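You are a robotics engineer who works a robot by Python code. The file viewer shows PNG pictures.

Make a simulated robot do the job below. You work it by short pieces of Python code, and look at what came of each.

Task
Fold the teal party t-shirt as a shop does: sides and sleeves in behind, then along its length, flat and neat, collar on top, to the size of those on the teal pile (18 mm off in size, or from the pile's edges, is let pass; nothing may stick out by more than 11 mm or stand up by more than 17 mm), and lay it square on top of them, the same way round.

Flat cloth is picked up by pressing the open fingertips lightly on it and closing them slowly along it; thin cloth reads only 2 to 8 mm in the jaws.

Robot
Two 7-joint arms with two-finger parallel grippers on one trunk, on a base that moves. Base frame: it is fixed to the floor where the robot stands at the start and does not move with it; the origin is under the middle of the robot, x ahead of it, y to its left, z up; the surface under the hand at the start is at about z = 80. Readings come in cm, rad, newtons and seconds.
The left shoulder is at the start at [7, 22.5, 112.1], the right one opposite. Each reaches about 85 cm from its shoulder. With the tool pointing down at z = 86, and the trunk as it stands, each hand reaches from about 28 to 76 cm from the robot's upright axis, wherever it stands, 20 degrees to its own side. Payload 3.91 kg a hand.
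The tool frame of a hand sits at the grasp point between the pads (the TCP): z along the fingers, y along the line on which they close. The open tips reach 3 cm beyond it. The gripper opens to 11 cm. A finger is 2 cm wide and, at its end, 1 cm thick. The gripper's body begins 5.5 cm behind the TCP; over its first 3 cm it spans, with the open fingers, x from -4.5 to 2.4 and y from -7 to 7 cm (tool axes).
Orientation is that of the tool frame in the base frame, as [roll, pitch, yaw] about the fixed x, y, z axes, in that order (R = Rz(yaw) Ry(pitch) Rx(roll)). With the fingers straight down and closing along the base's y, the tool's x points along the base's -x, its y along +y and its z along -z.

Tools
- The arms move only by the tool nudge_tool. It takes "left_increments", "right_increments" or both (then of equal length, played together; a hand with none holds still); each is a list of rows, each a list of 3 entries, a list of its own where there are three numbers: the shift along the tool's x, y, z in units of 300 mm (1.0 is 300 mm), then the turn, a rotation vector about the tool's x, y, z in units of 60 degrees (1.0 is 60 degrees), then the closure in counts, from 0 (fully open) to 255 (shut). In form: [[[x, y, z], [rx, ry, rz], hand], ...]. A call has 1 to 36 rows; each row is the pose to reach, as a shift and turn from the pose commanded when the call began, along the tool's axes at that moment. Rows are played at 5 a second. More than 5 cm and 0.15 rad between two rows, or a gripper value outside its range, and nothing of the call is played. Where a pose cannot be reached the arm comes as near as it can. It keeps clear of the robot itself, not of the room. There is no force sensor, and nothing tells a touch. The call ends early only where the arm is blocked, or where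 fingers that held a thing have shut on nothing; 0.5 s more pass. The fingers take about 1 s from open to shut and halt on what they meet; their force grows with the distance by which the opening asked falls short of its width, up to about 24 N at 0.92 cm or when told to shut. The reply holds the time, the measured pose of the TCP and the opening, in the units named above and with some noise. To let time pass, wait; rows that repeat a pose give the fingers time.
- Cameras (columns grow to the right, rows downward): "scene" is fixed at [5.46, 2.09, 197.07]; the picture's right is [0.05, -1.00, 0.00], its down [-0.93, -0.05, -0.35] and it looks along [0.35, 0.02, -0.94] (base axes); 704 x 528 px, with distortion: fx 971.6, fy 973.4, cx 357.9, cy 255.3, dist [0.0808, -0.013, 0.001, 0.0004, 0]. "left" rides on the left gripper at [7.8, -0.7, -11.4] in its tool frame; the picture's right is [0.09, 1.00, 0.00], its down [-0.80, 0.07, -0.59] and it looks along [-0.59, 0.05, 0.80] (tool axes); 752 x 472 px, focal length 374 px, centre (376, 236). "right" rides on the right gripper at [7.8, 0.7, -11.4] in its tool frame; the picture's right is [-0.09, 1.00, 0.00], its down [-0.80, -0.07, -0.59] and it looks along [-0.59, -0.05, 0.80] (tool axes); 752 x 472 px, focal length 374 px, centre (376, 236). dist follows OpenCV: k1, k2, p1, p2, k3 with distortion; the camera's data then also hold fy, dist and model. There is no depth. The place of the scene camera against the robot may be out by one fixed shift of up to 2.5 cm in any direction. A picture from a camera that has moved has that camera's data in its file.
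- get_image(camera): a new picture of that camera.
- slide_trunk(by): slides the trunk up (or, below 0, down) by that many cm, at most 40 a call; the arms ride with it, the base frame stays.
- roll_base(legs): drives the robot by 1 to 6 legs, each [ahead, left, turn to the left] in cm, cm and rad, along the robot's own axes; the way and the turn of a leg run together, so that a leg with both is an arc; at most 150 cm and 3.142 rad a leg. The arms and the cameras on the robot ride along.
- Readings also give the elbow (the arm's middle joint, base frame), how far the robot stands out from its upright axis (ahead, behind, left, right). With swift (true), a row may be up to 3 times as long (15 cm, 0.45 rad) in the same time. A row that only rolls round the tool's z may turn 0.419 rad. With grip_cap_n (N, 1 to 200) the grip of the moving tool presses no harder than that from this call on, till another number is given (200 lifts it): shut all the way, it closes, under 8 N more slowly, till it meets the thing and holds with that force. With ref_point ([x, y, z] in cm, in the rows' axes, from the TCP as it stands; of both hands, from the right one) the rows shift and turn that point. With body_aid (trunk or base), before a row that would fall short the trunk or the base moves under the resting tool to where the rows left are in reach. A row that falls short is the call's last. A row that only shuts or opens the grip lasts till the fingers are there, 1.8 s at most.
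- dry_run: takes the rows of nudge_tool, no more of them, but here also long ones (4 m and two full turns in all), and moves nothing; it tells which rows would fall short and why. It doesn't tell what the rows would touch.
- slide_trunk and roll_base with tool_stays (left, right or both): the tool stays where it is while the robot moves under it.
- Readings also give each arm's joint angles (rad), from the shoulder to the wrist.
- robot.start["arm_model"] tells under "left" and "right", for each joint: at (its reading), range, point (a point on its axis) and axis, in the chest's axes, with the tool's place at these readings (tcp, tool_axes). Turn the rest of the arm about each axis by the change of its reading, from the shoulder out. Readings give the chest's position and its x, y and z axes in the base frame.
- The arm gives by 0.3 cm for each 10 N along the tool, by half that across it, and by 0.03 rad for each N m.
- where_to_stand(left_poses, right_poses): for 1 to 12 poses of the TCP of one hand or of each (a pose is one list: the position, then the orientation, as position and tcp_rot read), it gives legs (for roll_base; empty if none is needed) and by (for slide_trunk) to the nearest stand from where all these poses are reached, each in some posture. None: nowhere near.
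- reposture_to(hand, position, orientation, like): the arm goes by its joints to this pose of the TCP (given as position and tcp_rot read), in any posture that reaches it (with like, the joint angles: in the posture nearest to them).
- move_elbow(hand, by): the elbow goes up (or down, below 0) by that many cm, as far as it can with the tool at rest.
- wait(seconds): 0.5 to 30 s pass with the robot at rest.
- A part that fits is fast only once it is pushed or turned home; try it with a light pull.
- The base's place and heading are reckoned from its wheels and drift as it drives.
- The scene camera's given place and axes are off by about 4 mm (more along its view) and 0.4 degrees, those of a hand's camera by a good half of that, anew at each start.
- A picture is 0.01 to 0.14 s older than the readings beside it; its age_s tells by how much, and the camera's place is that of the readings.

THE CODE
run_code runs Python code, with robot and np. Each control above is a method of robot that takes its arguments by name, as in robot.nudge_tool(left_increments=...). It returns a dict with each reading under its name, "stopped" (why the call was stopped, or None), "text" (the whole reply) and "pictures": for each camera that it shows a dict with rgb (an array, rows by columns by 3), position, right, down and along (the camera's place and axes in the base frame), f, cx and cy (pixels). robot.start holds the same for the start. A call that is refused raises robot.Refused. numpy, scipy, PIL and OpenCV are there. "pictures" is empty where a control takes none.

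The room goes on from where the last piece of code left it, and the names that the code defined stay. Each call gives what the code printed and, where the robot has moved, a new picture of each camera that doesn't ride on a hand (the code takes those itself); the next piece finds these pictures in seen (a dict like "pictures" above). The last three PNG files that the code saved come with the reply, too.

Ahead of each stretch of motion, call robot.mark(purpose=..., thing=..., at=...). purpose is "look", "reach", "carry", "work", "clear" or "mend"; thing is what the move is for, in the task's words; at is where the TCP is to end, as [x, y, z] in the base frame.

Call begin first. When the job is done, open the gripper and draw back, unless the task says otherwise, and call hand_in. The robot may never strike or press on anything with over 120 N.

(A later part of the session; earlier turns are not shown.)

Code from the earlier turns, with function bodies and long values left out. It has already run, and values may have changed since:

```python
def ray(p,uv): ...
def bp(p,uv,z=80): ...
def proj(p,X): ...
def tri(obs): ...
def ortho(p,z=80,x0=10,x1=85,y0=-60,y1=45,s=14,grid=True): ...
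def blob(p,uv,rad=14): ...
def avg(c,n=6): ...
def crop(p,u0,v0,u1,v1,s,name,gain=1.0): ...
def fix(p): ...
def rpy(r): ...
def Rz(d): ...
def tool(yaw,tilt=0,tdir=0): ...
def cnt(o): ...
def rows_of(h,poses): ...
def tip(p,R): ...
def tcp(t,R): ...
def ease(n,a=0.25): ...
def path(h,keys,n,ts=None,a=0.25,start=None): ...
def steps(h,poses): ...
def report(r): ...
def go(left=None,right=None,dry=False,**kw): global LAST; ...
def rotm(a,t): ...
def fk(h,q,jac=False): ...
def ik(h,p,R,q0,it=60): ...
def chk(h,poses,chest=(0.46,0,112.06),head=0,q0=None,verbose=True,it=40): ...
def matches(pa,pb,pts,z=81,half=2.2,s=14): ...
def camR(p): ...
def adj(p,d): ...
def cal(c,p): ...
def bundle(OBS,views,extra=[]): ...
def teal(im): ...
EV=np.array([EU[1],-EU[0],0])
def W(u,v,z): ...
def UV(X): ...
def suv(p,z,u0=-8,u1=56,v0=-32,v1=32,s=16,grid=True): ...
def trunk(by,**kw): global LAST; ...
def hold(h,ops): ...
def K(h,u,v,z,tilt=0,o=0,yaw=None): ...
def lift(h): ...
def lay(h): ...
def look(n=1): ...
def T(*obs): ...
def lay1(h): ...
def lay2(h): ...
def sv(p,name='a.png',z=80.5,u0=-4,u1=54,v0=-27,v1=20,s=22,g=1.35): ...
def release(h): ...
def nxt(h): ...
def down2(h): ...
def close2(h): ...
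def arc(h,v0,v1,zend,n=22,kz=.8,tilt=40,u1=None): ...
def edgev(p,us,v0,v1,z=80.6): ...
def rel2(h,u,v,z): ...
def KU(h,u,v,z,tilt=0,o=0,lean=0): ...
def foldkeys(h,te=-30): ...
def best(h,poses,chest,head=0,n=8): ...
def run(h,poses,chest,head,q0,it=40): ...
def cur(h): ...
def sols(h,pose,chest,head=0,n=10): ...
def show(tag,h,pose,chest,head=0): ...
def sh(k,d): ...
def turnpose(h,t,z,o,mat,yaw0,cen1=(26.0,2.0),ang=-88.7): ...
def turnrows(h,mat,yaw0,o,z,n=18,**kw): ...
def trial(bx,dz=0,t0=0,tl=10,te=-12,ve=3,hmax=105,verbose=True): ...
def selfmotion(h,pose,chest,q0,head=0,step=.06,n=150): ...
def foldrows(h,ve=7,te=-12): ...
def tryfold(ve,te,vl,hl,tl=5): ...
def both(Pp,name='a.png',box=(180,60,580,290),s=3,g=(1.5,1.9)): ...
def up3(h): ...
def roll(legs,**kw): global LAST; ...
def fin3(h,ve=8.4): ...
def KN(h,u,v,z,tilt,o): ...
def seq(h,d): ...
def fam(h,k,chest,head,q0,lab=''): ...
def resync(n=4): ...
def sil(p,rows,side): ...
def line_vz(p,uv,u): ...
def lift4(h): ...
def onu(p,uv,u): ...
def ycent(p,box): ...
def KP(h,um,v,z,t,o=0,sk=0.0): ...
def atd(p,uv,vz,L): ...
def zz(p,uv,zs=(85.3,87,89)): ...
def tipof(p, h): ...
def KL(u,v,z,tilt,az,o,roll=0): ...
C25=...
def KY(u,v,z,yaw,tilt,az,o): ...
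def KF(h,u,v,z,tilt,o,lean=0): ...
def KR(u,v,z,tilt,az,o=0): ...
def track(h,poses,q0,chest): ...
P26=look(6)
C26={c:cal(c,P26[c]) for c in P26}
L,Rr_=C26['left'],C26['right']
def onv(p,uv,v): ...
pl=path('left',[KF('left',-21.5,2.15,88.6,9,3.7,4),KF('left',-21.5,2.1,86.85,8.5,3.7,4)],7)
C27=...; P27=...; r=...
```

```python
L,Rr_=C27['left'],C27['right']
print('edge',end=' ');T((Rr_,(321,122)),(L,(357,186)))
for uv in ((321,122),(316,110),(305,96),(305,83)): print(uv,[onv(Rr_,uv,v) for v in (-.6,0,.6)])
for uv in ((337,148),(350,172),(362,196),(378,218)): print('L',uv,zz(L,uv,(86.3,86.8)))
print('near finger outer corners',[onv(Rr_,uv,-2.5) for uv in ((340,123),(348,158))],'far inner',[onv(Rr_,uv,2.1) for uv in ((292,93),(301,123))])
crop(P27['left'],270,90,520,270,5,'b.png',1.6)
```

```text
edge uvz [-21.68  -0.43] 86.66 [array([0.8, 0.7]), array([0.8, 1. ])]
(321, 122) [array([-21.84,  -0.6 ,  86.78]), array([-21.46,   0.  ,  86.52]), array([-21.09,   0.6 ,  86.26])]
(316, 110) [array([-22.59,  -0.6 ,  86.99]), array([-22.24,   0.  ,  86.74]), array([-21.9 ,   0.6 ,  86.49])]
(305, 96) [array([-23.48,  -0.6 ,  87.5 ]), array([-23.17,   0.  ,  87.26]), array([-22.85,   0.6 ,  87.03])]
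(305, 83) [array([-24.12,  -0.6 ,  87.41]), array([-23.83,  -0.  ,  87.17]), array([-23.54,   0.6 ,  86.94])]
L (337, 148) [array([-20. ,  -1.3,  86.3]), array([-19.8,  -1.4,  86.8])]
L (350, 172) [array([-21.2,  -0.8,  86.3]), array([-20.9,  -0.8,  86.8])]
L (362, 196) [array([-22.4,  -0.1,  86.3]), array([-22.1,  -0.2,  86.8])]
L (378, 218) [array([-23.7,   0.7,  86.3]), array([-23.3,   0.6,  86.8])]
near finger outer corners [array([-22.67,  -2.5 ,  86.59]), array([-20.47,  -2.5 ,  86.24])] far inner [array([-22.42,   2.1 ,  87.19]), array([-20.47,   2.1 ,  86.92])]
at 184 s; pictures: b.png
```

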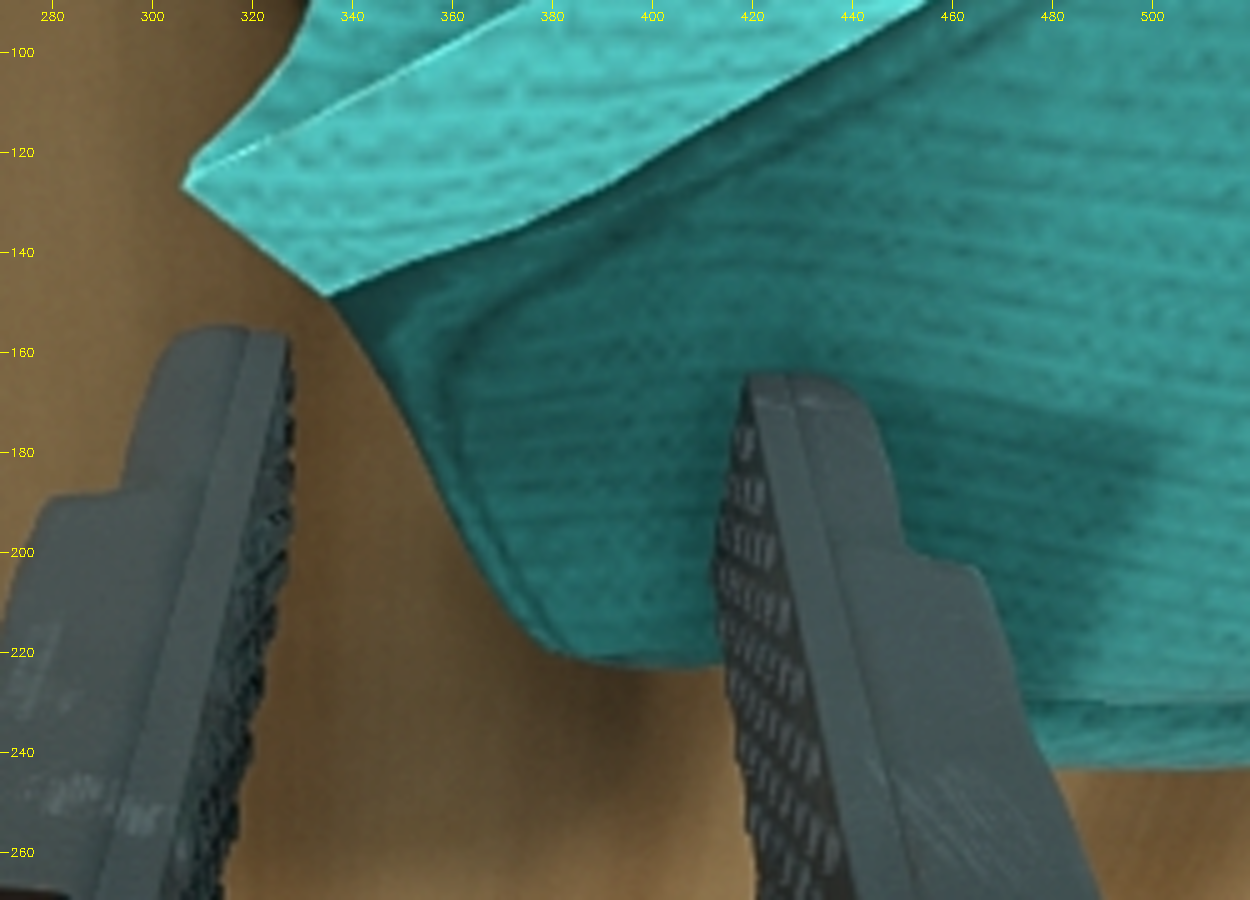

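```python
pl=[KF('left',-21.5,2.1,86.77,t,o,4) for o,t in ((3.5,10),(3.1,11.3),(2.7,12.2),(2.3,13),(1.9,13.5),(1.5,13.8),(1.1,14),(.7,14),(.35,14))]
pl+=[(pl[-1][0]+[0,0,.02],pl[-1][1],0),(pl[-1][0]+[0,0,.1],pl[-1][1],0),(pl[-1][0]+[0,0,.25],pl[-1][1],0)]
r=go(pl,None,dry=True)
if 'every row' in r['text']:
    r=go(pl,None)
    P28=look(4); C28={c:cal(c,P28[c]) for c in P28}
    crop(P28['right'],170,0,440,230,5,'a.png',2.8)
```

```text
left max step [0.2  0.03]
every row is in reach
t 187.2 stopped None
left [ 57.06 -45.45  89.84] err [-0.07  0.04 -0.04] rot err [ 0.36  0.31 -0.17] open 0.26 q [1.487, -0.358, -1.911, 1.096, -1.196, -0.171, 1.578] elbow [46.5, -17.4, 124.5]
right [ 46.65 -48.15  88.37] err [-0.02  0.01  0.13] rot err [ 0.33 -0.09  0.09] open 0.0 q [-0.881, -0.101, 0.262, 2.276, -0.578, -0.333, -1.541] elbow [-2.6, -47.7, 106.9]
[]
at 187 s; pictures: scene, s.png, h.png, a.png
```

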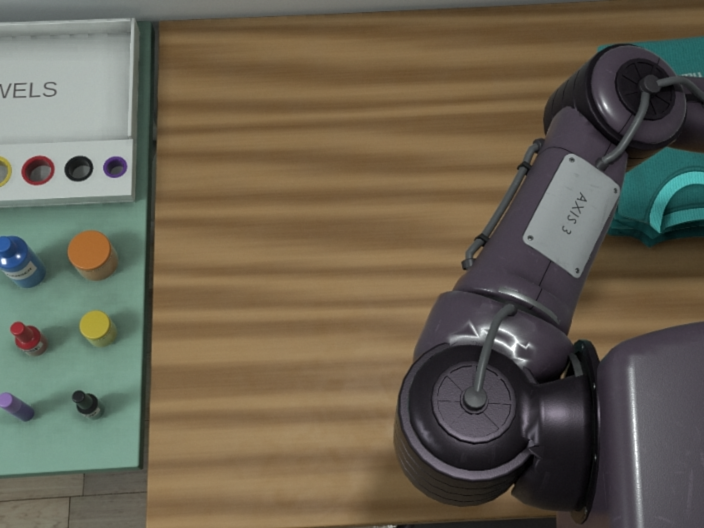

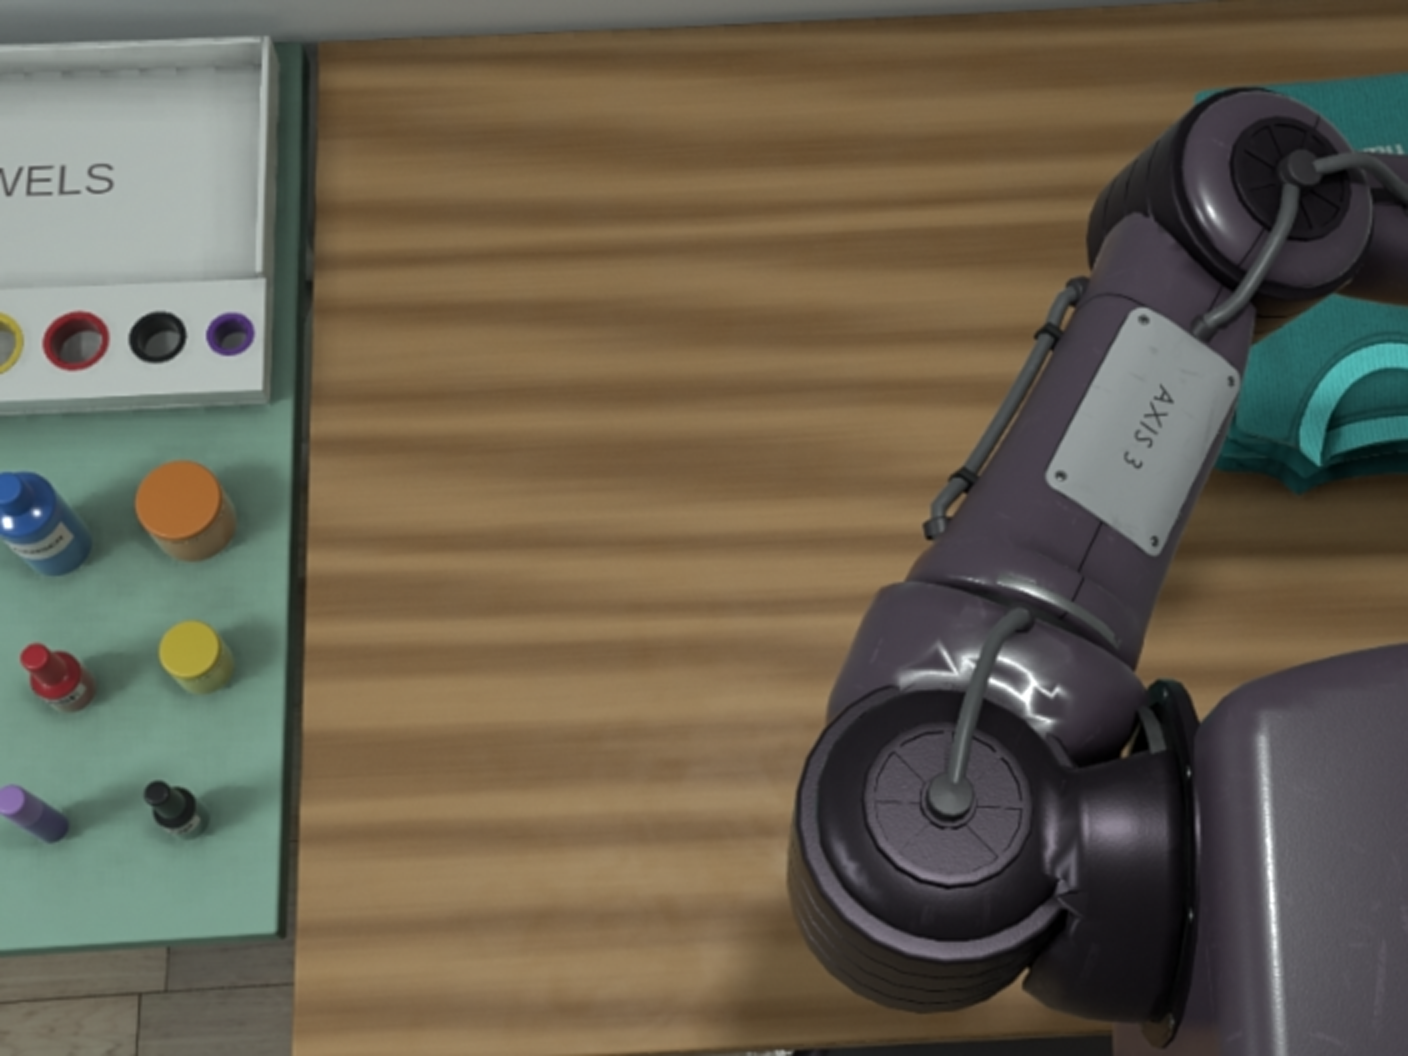

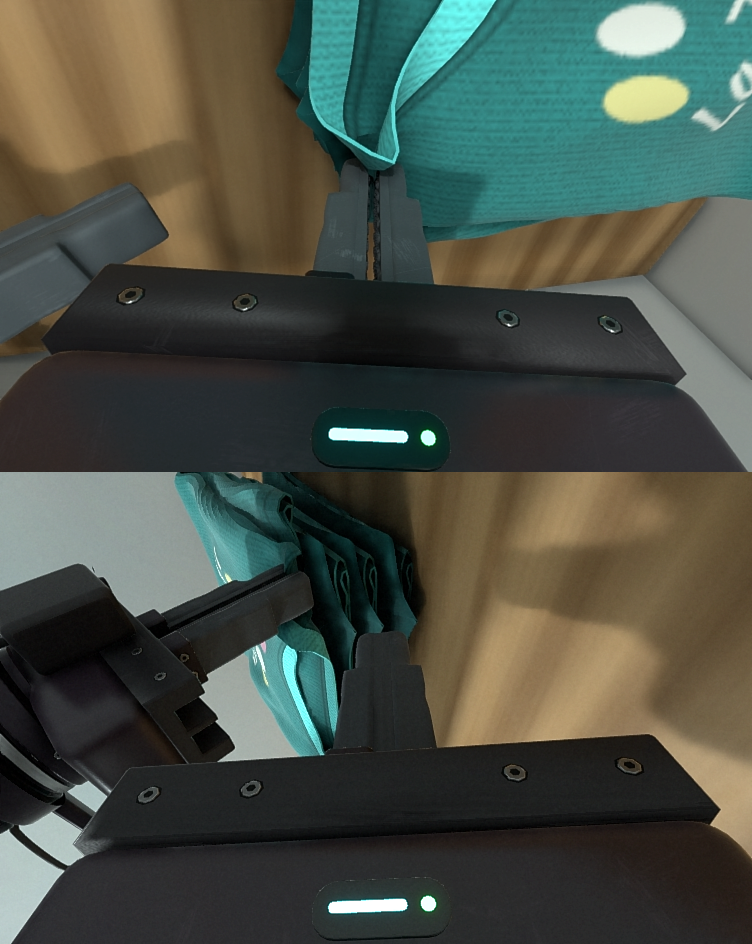

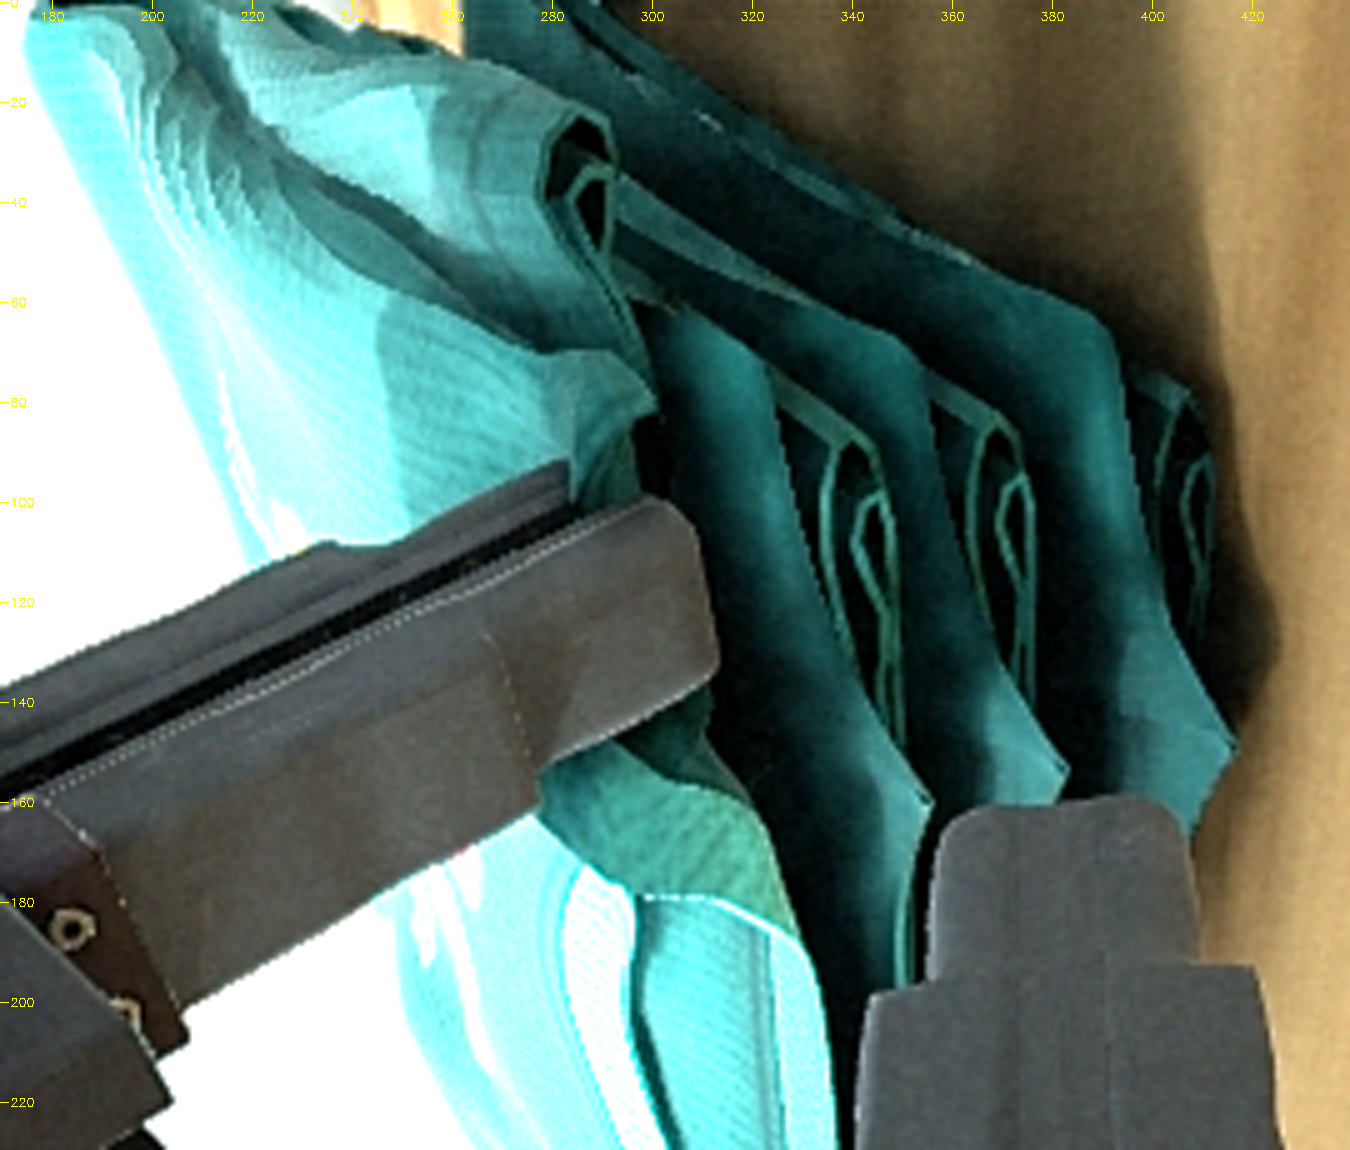

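```python
ks=[KF('left',-21.3,2.4,89.3,11,0,5),KF('left',-20.5,3.7,92,6,0,6),KF('left',-19.3,5.5,93.8,1,0,7)]
pl=path('left',ks,10)
r=go(pl,None,dry=True)
if 'every row' in r['text']:
    robot.mark(purpose="mend",thing="right shoulder of the teal party t-shirt",at=[float(x) for x in pl[-1][0]])
    r=go(pl,None)
    P29=look(6); C29={c:cal(c,P29[c]) for c in P29}
    crop(P29['right'],130,0,400,230,5,'a.png',2.6)
```

```text
left max step [1.13 0.03]
every row is in reach
t 189.4 stopped None
left [ 61.05 -42.77  96.76] err [-0.07 -0.06 -0.02] rot err [ 0.59 -0.06  0.21] open 0.24 q [1.625, -0.241, -1.826, 1.033, -1.25, 0.18, 1.408] elbow [47.9, -14.2, 128.5]
right [ 46.65 -48.16  88.38] err [-0.02  0.    0.14] rot err [ 0.33 -0.09  0.09] open 0.0 q [-0.881, -0.11, 0.267, 2.276, -0.586, -0.335, -1.545] elbow [-2.5, -47.5, 106.9]
[]
at 190 s; pictures: scene, s.png, h.png, a.png
```

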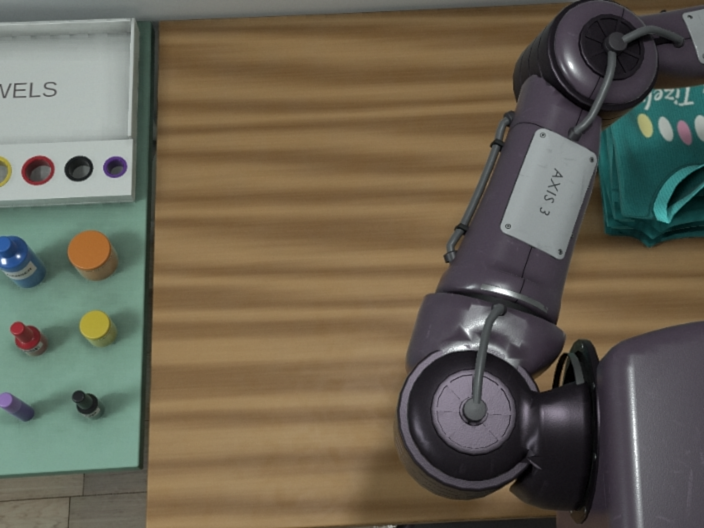

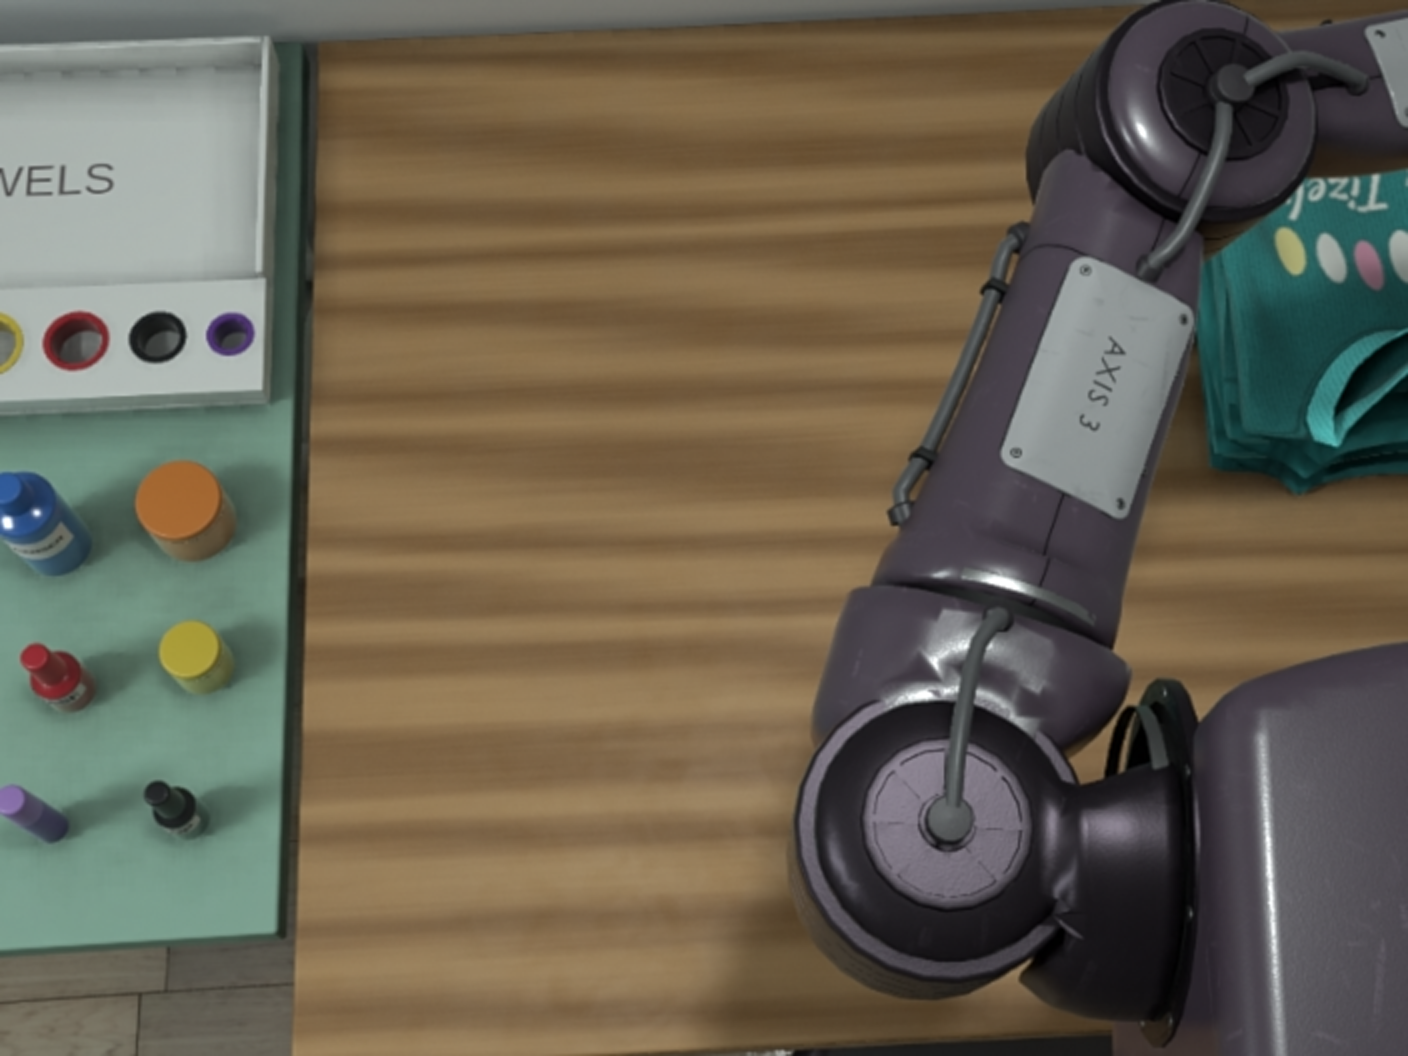

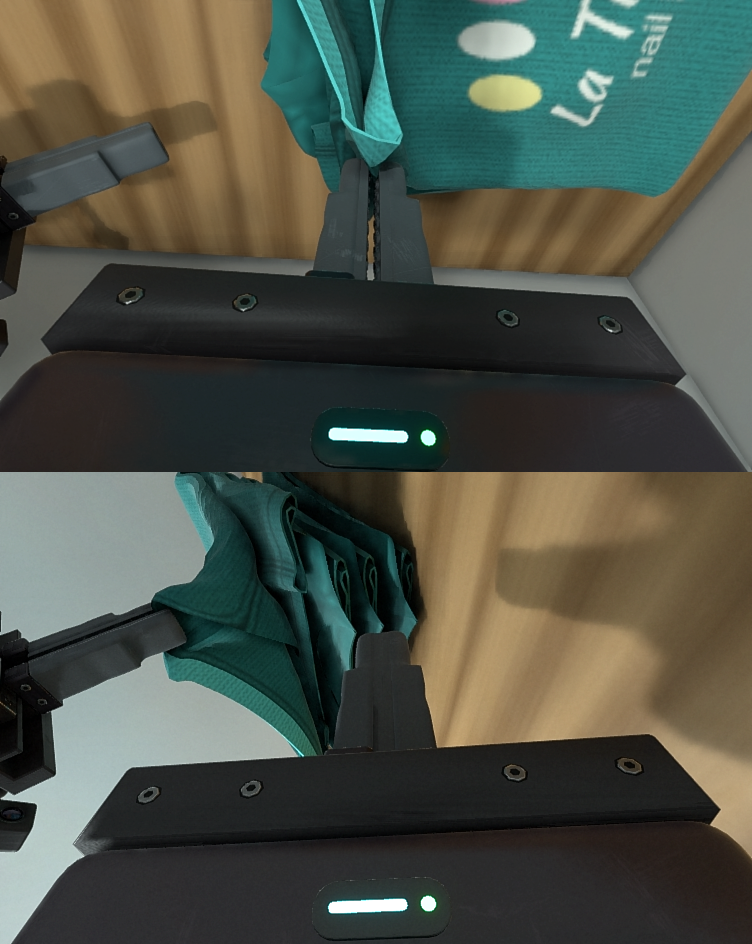

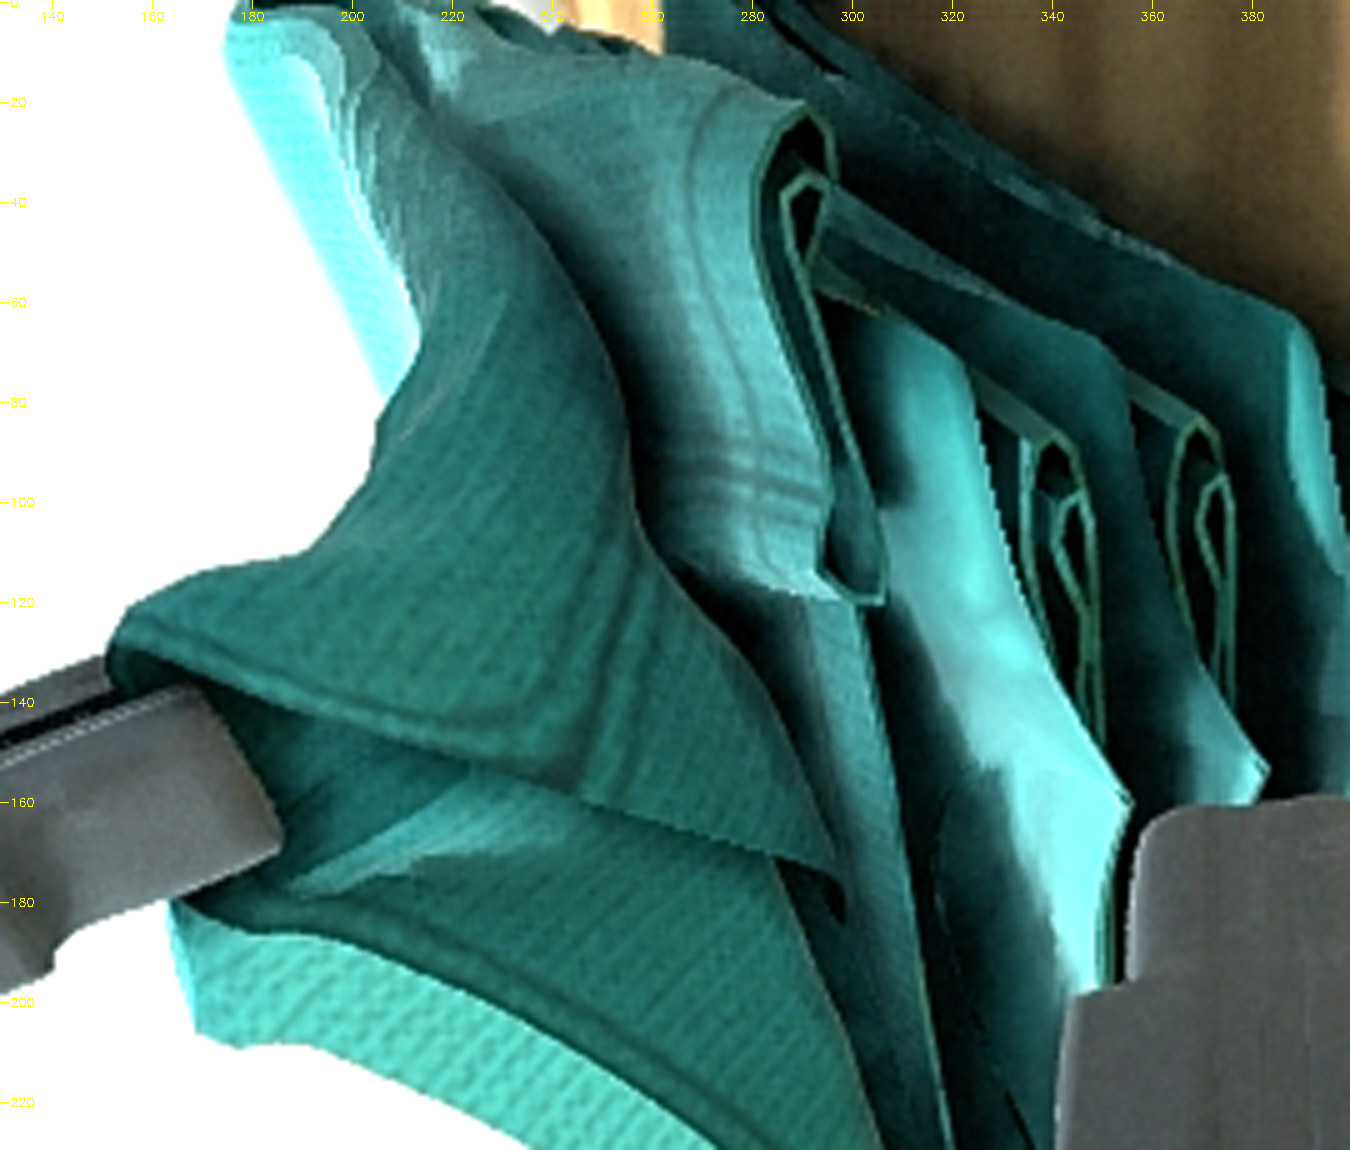

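```python
L,Rr_=C29['left'],C29['right']
crop(P29['left'],250,60,430,220,6,'b.png',1.9)
print('flap corner',end=' ');T((Rr_,(305,120)),(L,(311,124)))
for uv in ((293,113),(295,95),(283,60),(288,22),(262,110),(255,90)): print(uv,zz(Rr_,uv,(86.4,86.9)))
ks=[KR(-22.8,-2.5,87.7,58,14),KR(-22.6,2.8,87.8,58,15),KR(-22.3,4.4,87.2,58,15),KR(-22.2,4.6,86.45,58,15)]
plr=path('right',ks,13,ts=[3,5.5,7,8.3])
r=go(None,plr+[KR(-18,4.6,86.45,58,15)],dry=True)
```

```text
flap corner uvz [-20.57   2.  ] 86.59 [array([0.8, 1.1]), array([0.7, 1.2])]
(293, 113) [array([-19.8,   4.6,  86.4]), array([-20.6,   3.2,  86.9])]
(295, 95) [array([-21.4,   3.7,  86.4]), array([-22.1,   2.3,  86.9])]
(283, 60) [array([-23.1,   4.9,  86.4]), array([-23.7,   3.4,  86.9])]
(288, 22) [array([-25.7,   3.1,  86.4]), array([-26.1,   1.8,  86.9])]
(262, 110) [array([-16.4,  12.3,  86.4]), array([-17.5,  10.4,  86.9])]
(255, 90) [array([-17.9,  13.1,  86.4]), array([-18.8,  11.1,  86.9])]
right max step [4.2  0.01]
every row is in reach
at 190 s; pictures: scene, b.png
```

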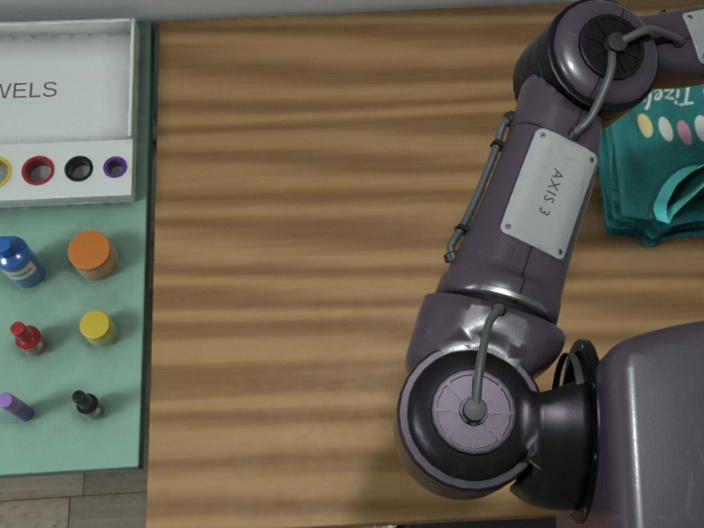

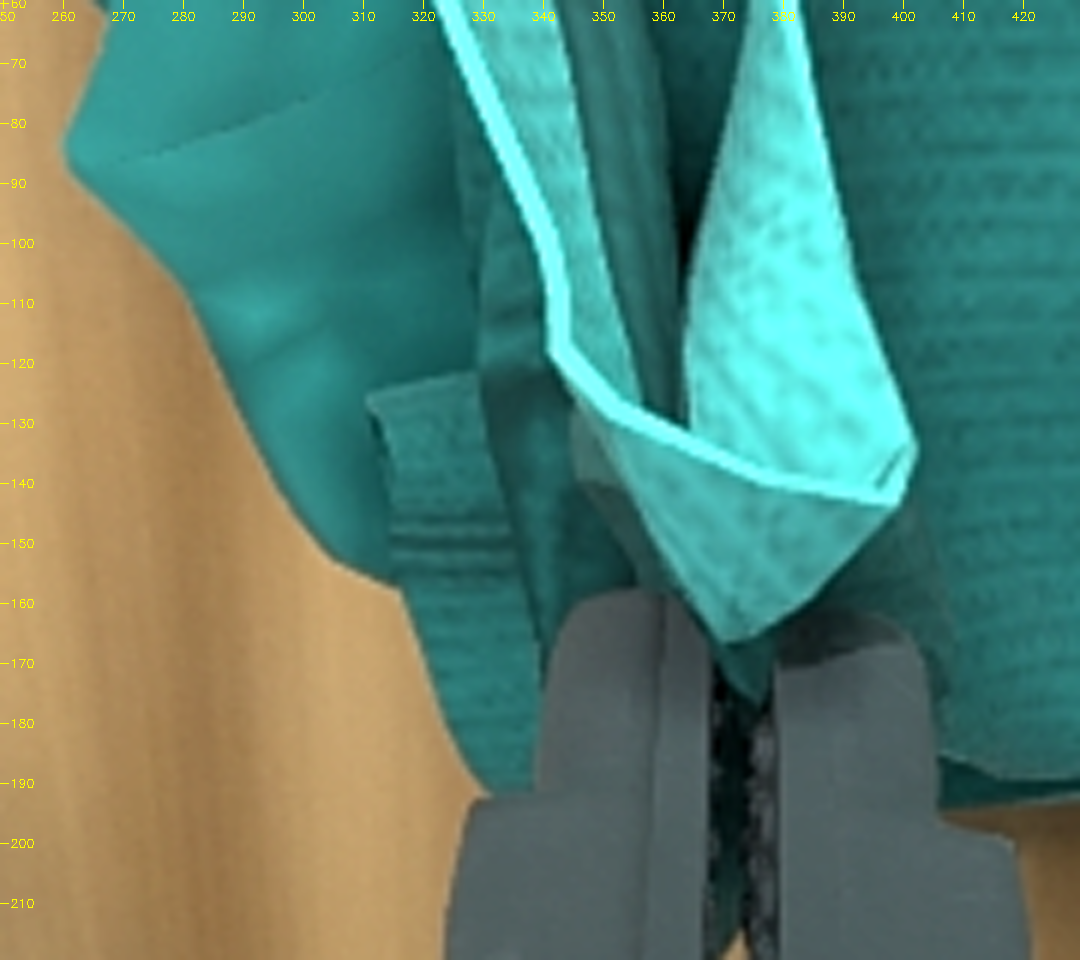

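```python
ks=[KR(-22.6,-2.5,87.7,58,14),KR(-22.3,2.6,87.8,58,15),KR(-22.0,4.1,87.2,58,15),KR(-21.9,4.3,86.42,58,15)]
plr=path('right',ks,13,ts=[3,5.5,7,8.3])
robot.mark(purpose="mend",thing="side flap at the hem of the teal party t-shirt",at=[float(x) for x in plr[-1][0]])
r=go(None,plr)
P30=look(6); C30={c:cal(c,P30[c]) for c in P30}
crop(P30['right'],200,20,520,280,4,'a.png',2.6)
```

```text
t 192.6 stopped None
left [ 61.05 -42.77  96.76] err [-0.07 -0.06 -0.02] rot err [ 0.59 -0.06  0.21] open 0.24 q [1.625, -0.239, -1.824, 1.038, -1.25, 0.176, 1.412] elbow [47.9, -14.1, 128.5]
right [ 58.34 -46.49  89.05] err [-0.05 -0.    0.19] rot err [0.55 0.01 0.07] open 0.0 q [-0.45, -0.012, 0.19, 2.072, -0.593, -0.562, -1.457] elbow [8.0, -50.3, 99.5]
[]
at 193 s; pictures: scene, s.png, h.png, a.png
```

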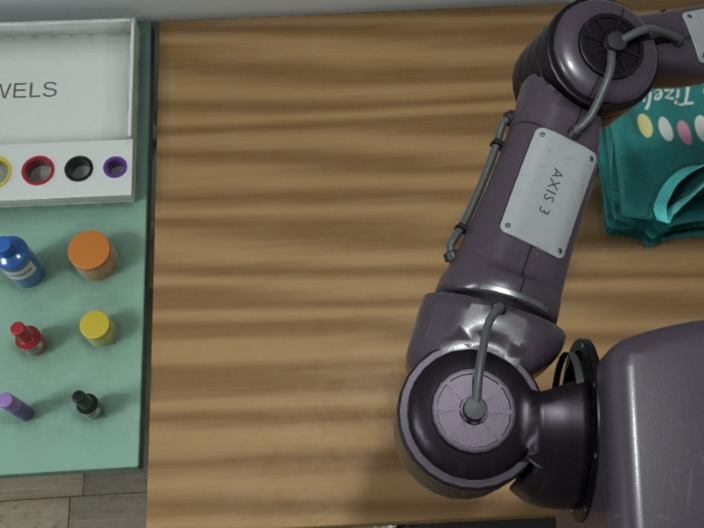

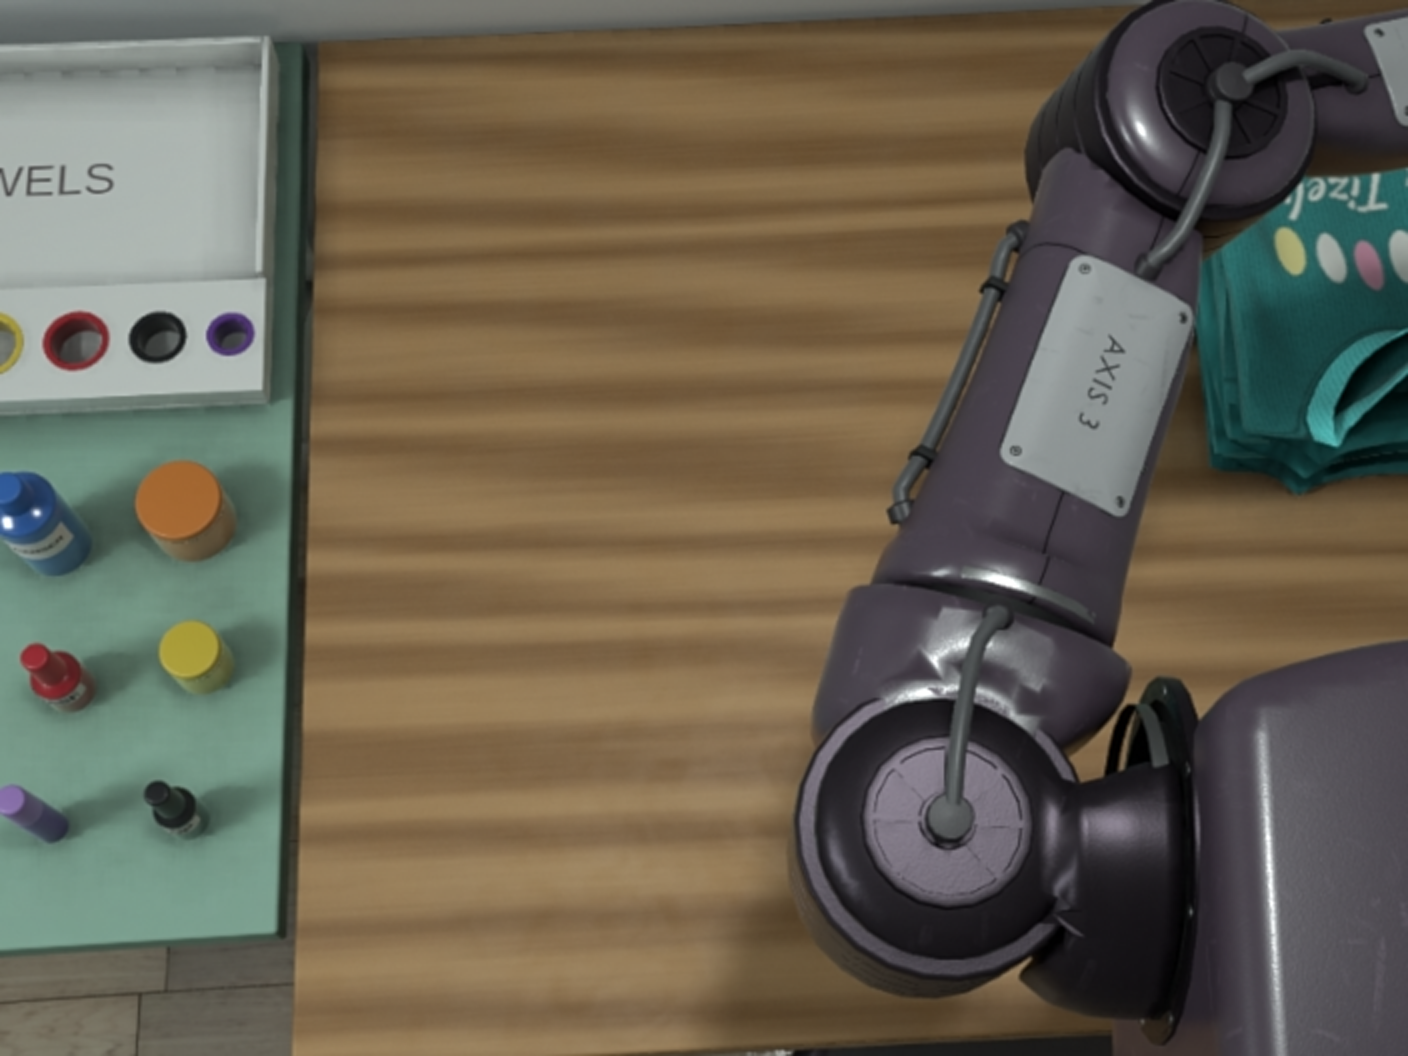

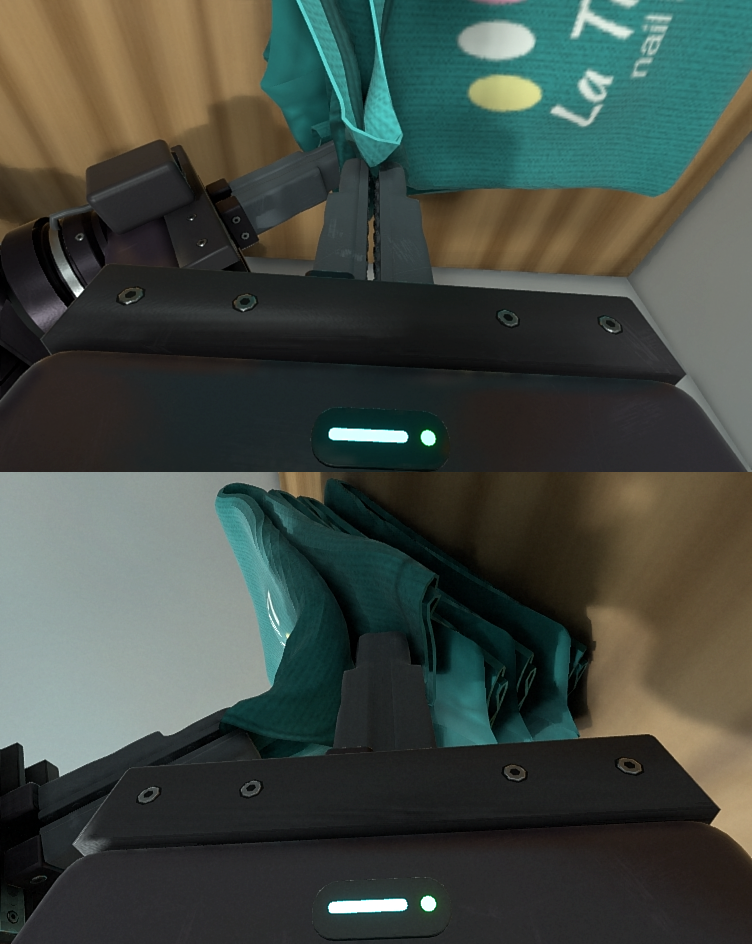

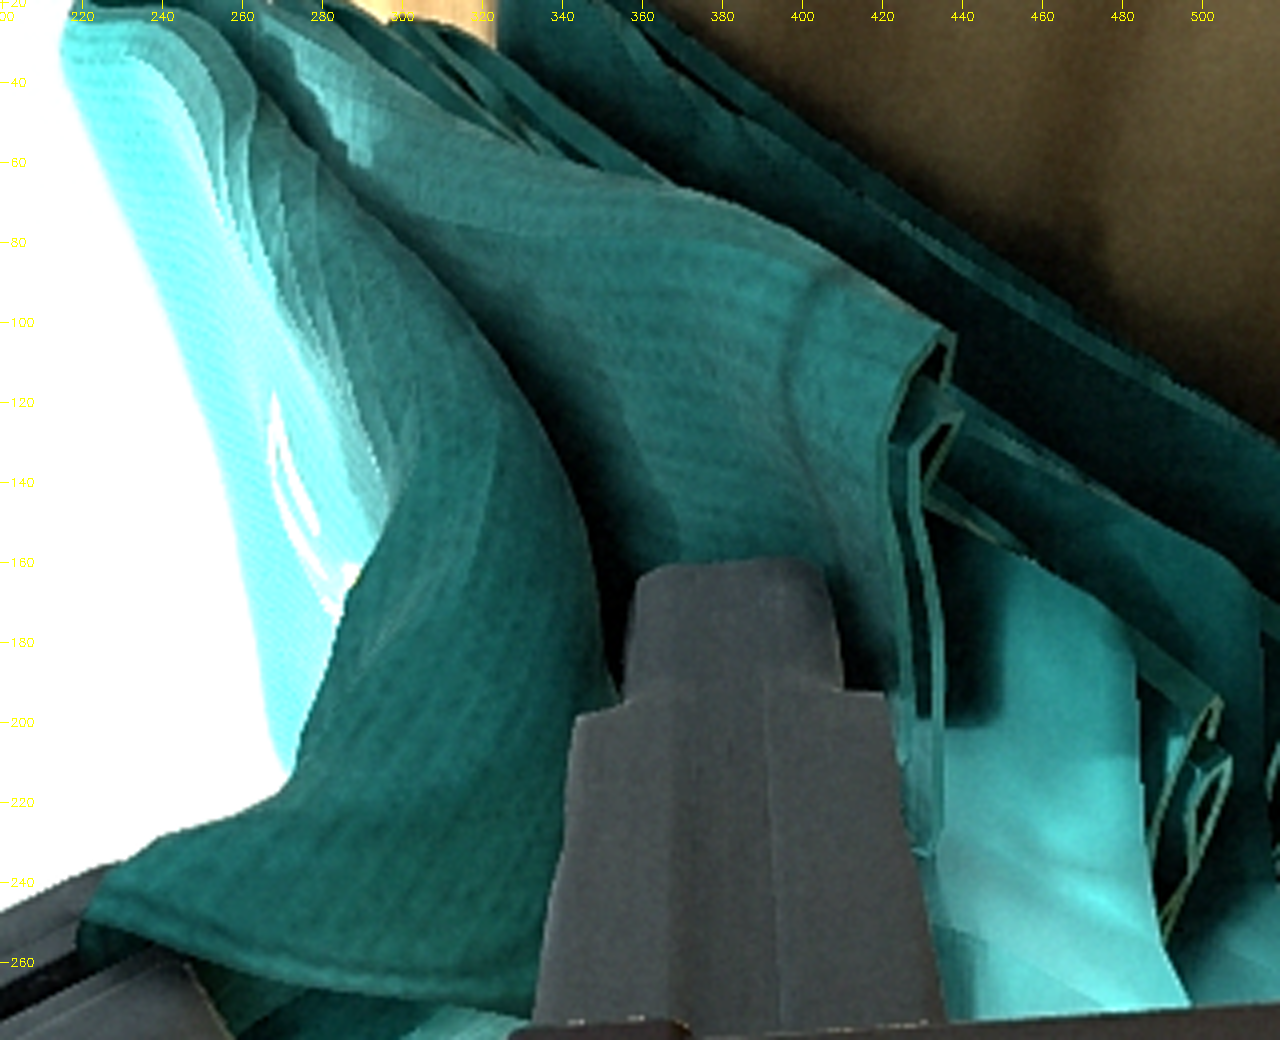

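```python
ks=[KR(-21.85,4.3,86.22,58,15),KR(-19.9,4.4,86.22,58,15)]
plr=path('right',ks,8,ts=[1,4])
robot.mark(purpose="mend",thing="side flap at the hem of the teal party t-shirt",at=[float(x) for x in KR(-18,4.5,86.22,58,15)[0]])
r=go(None,plr)
P31=look(6); C31={c:cal(c,P31[c]) for c in P31}
crop(P31['right'],200,0,520,260,4,'a.png',2.6)
```

```text
t 194.4 stopped None
left [ 61.06 -42.75  96.75] err [-0.06 -0.04 -0.03] rot err [ 0.59 -0.06  0.21] open 0.24 q [1.625, -0.239, -1.824, 1.037, -1.25, 0.176, 1.412] elbow [47.9, -14.1, 128.5]
right [ 58.3  -44.52  88.97] err [ 0.01 -0.03  0.31] rot err [ 0.48 -0.14 -0.11] open 0.0 q [-0.464, -0.038, 0.126, 2.079, -0.515, -0.578, -1.52] elbow [7.6, -49.3, 99.7]
[]
at 195 s; pictures: scene, s.png, h.png, a.png
```

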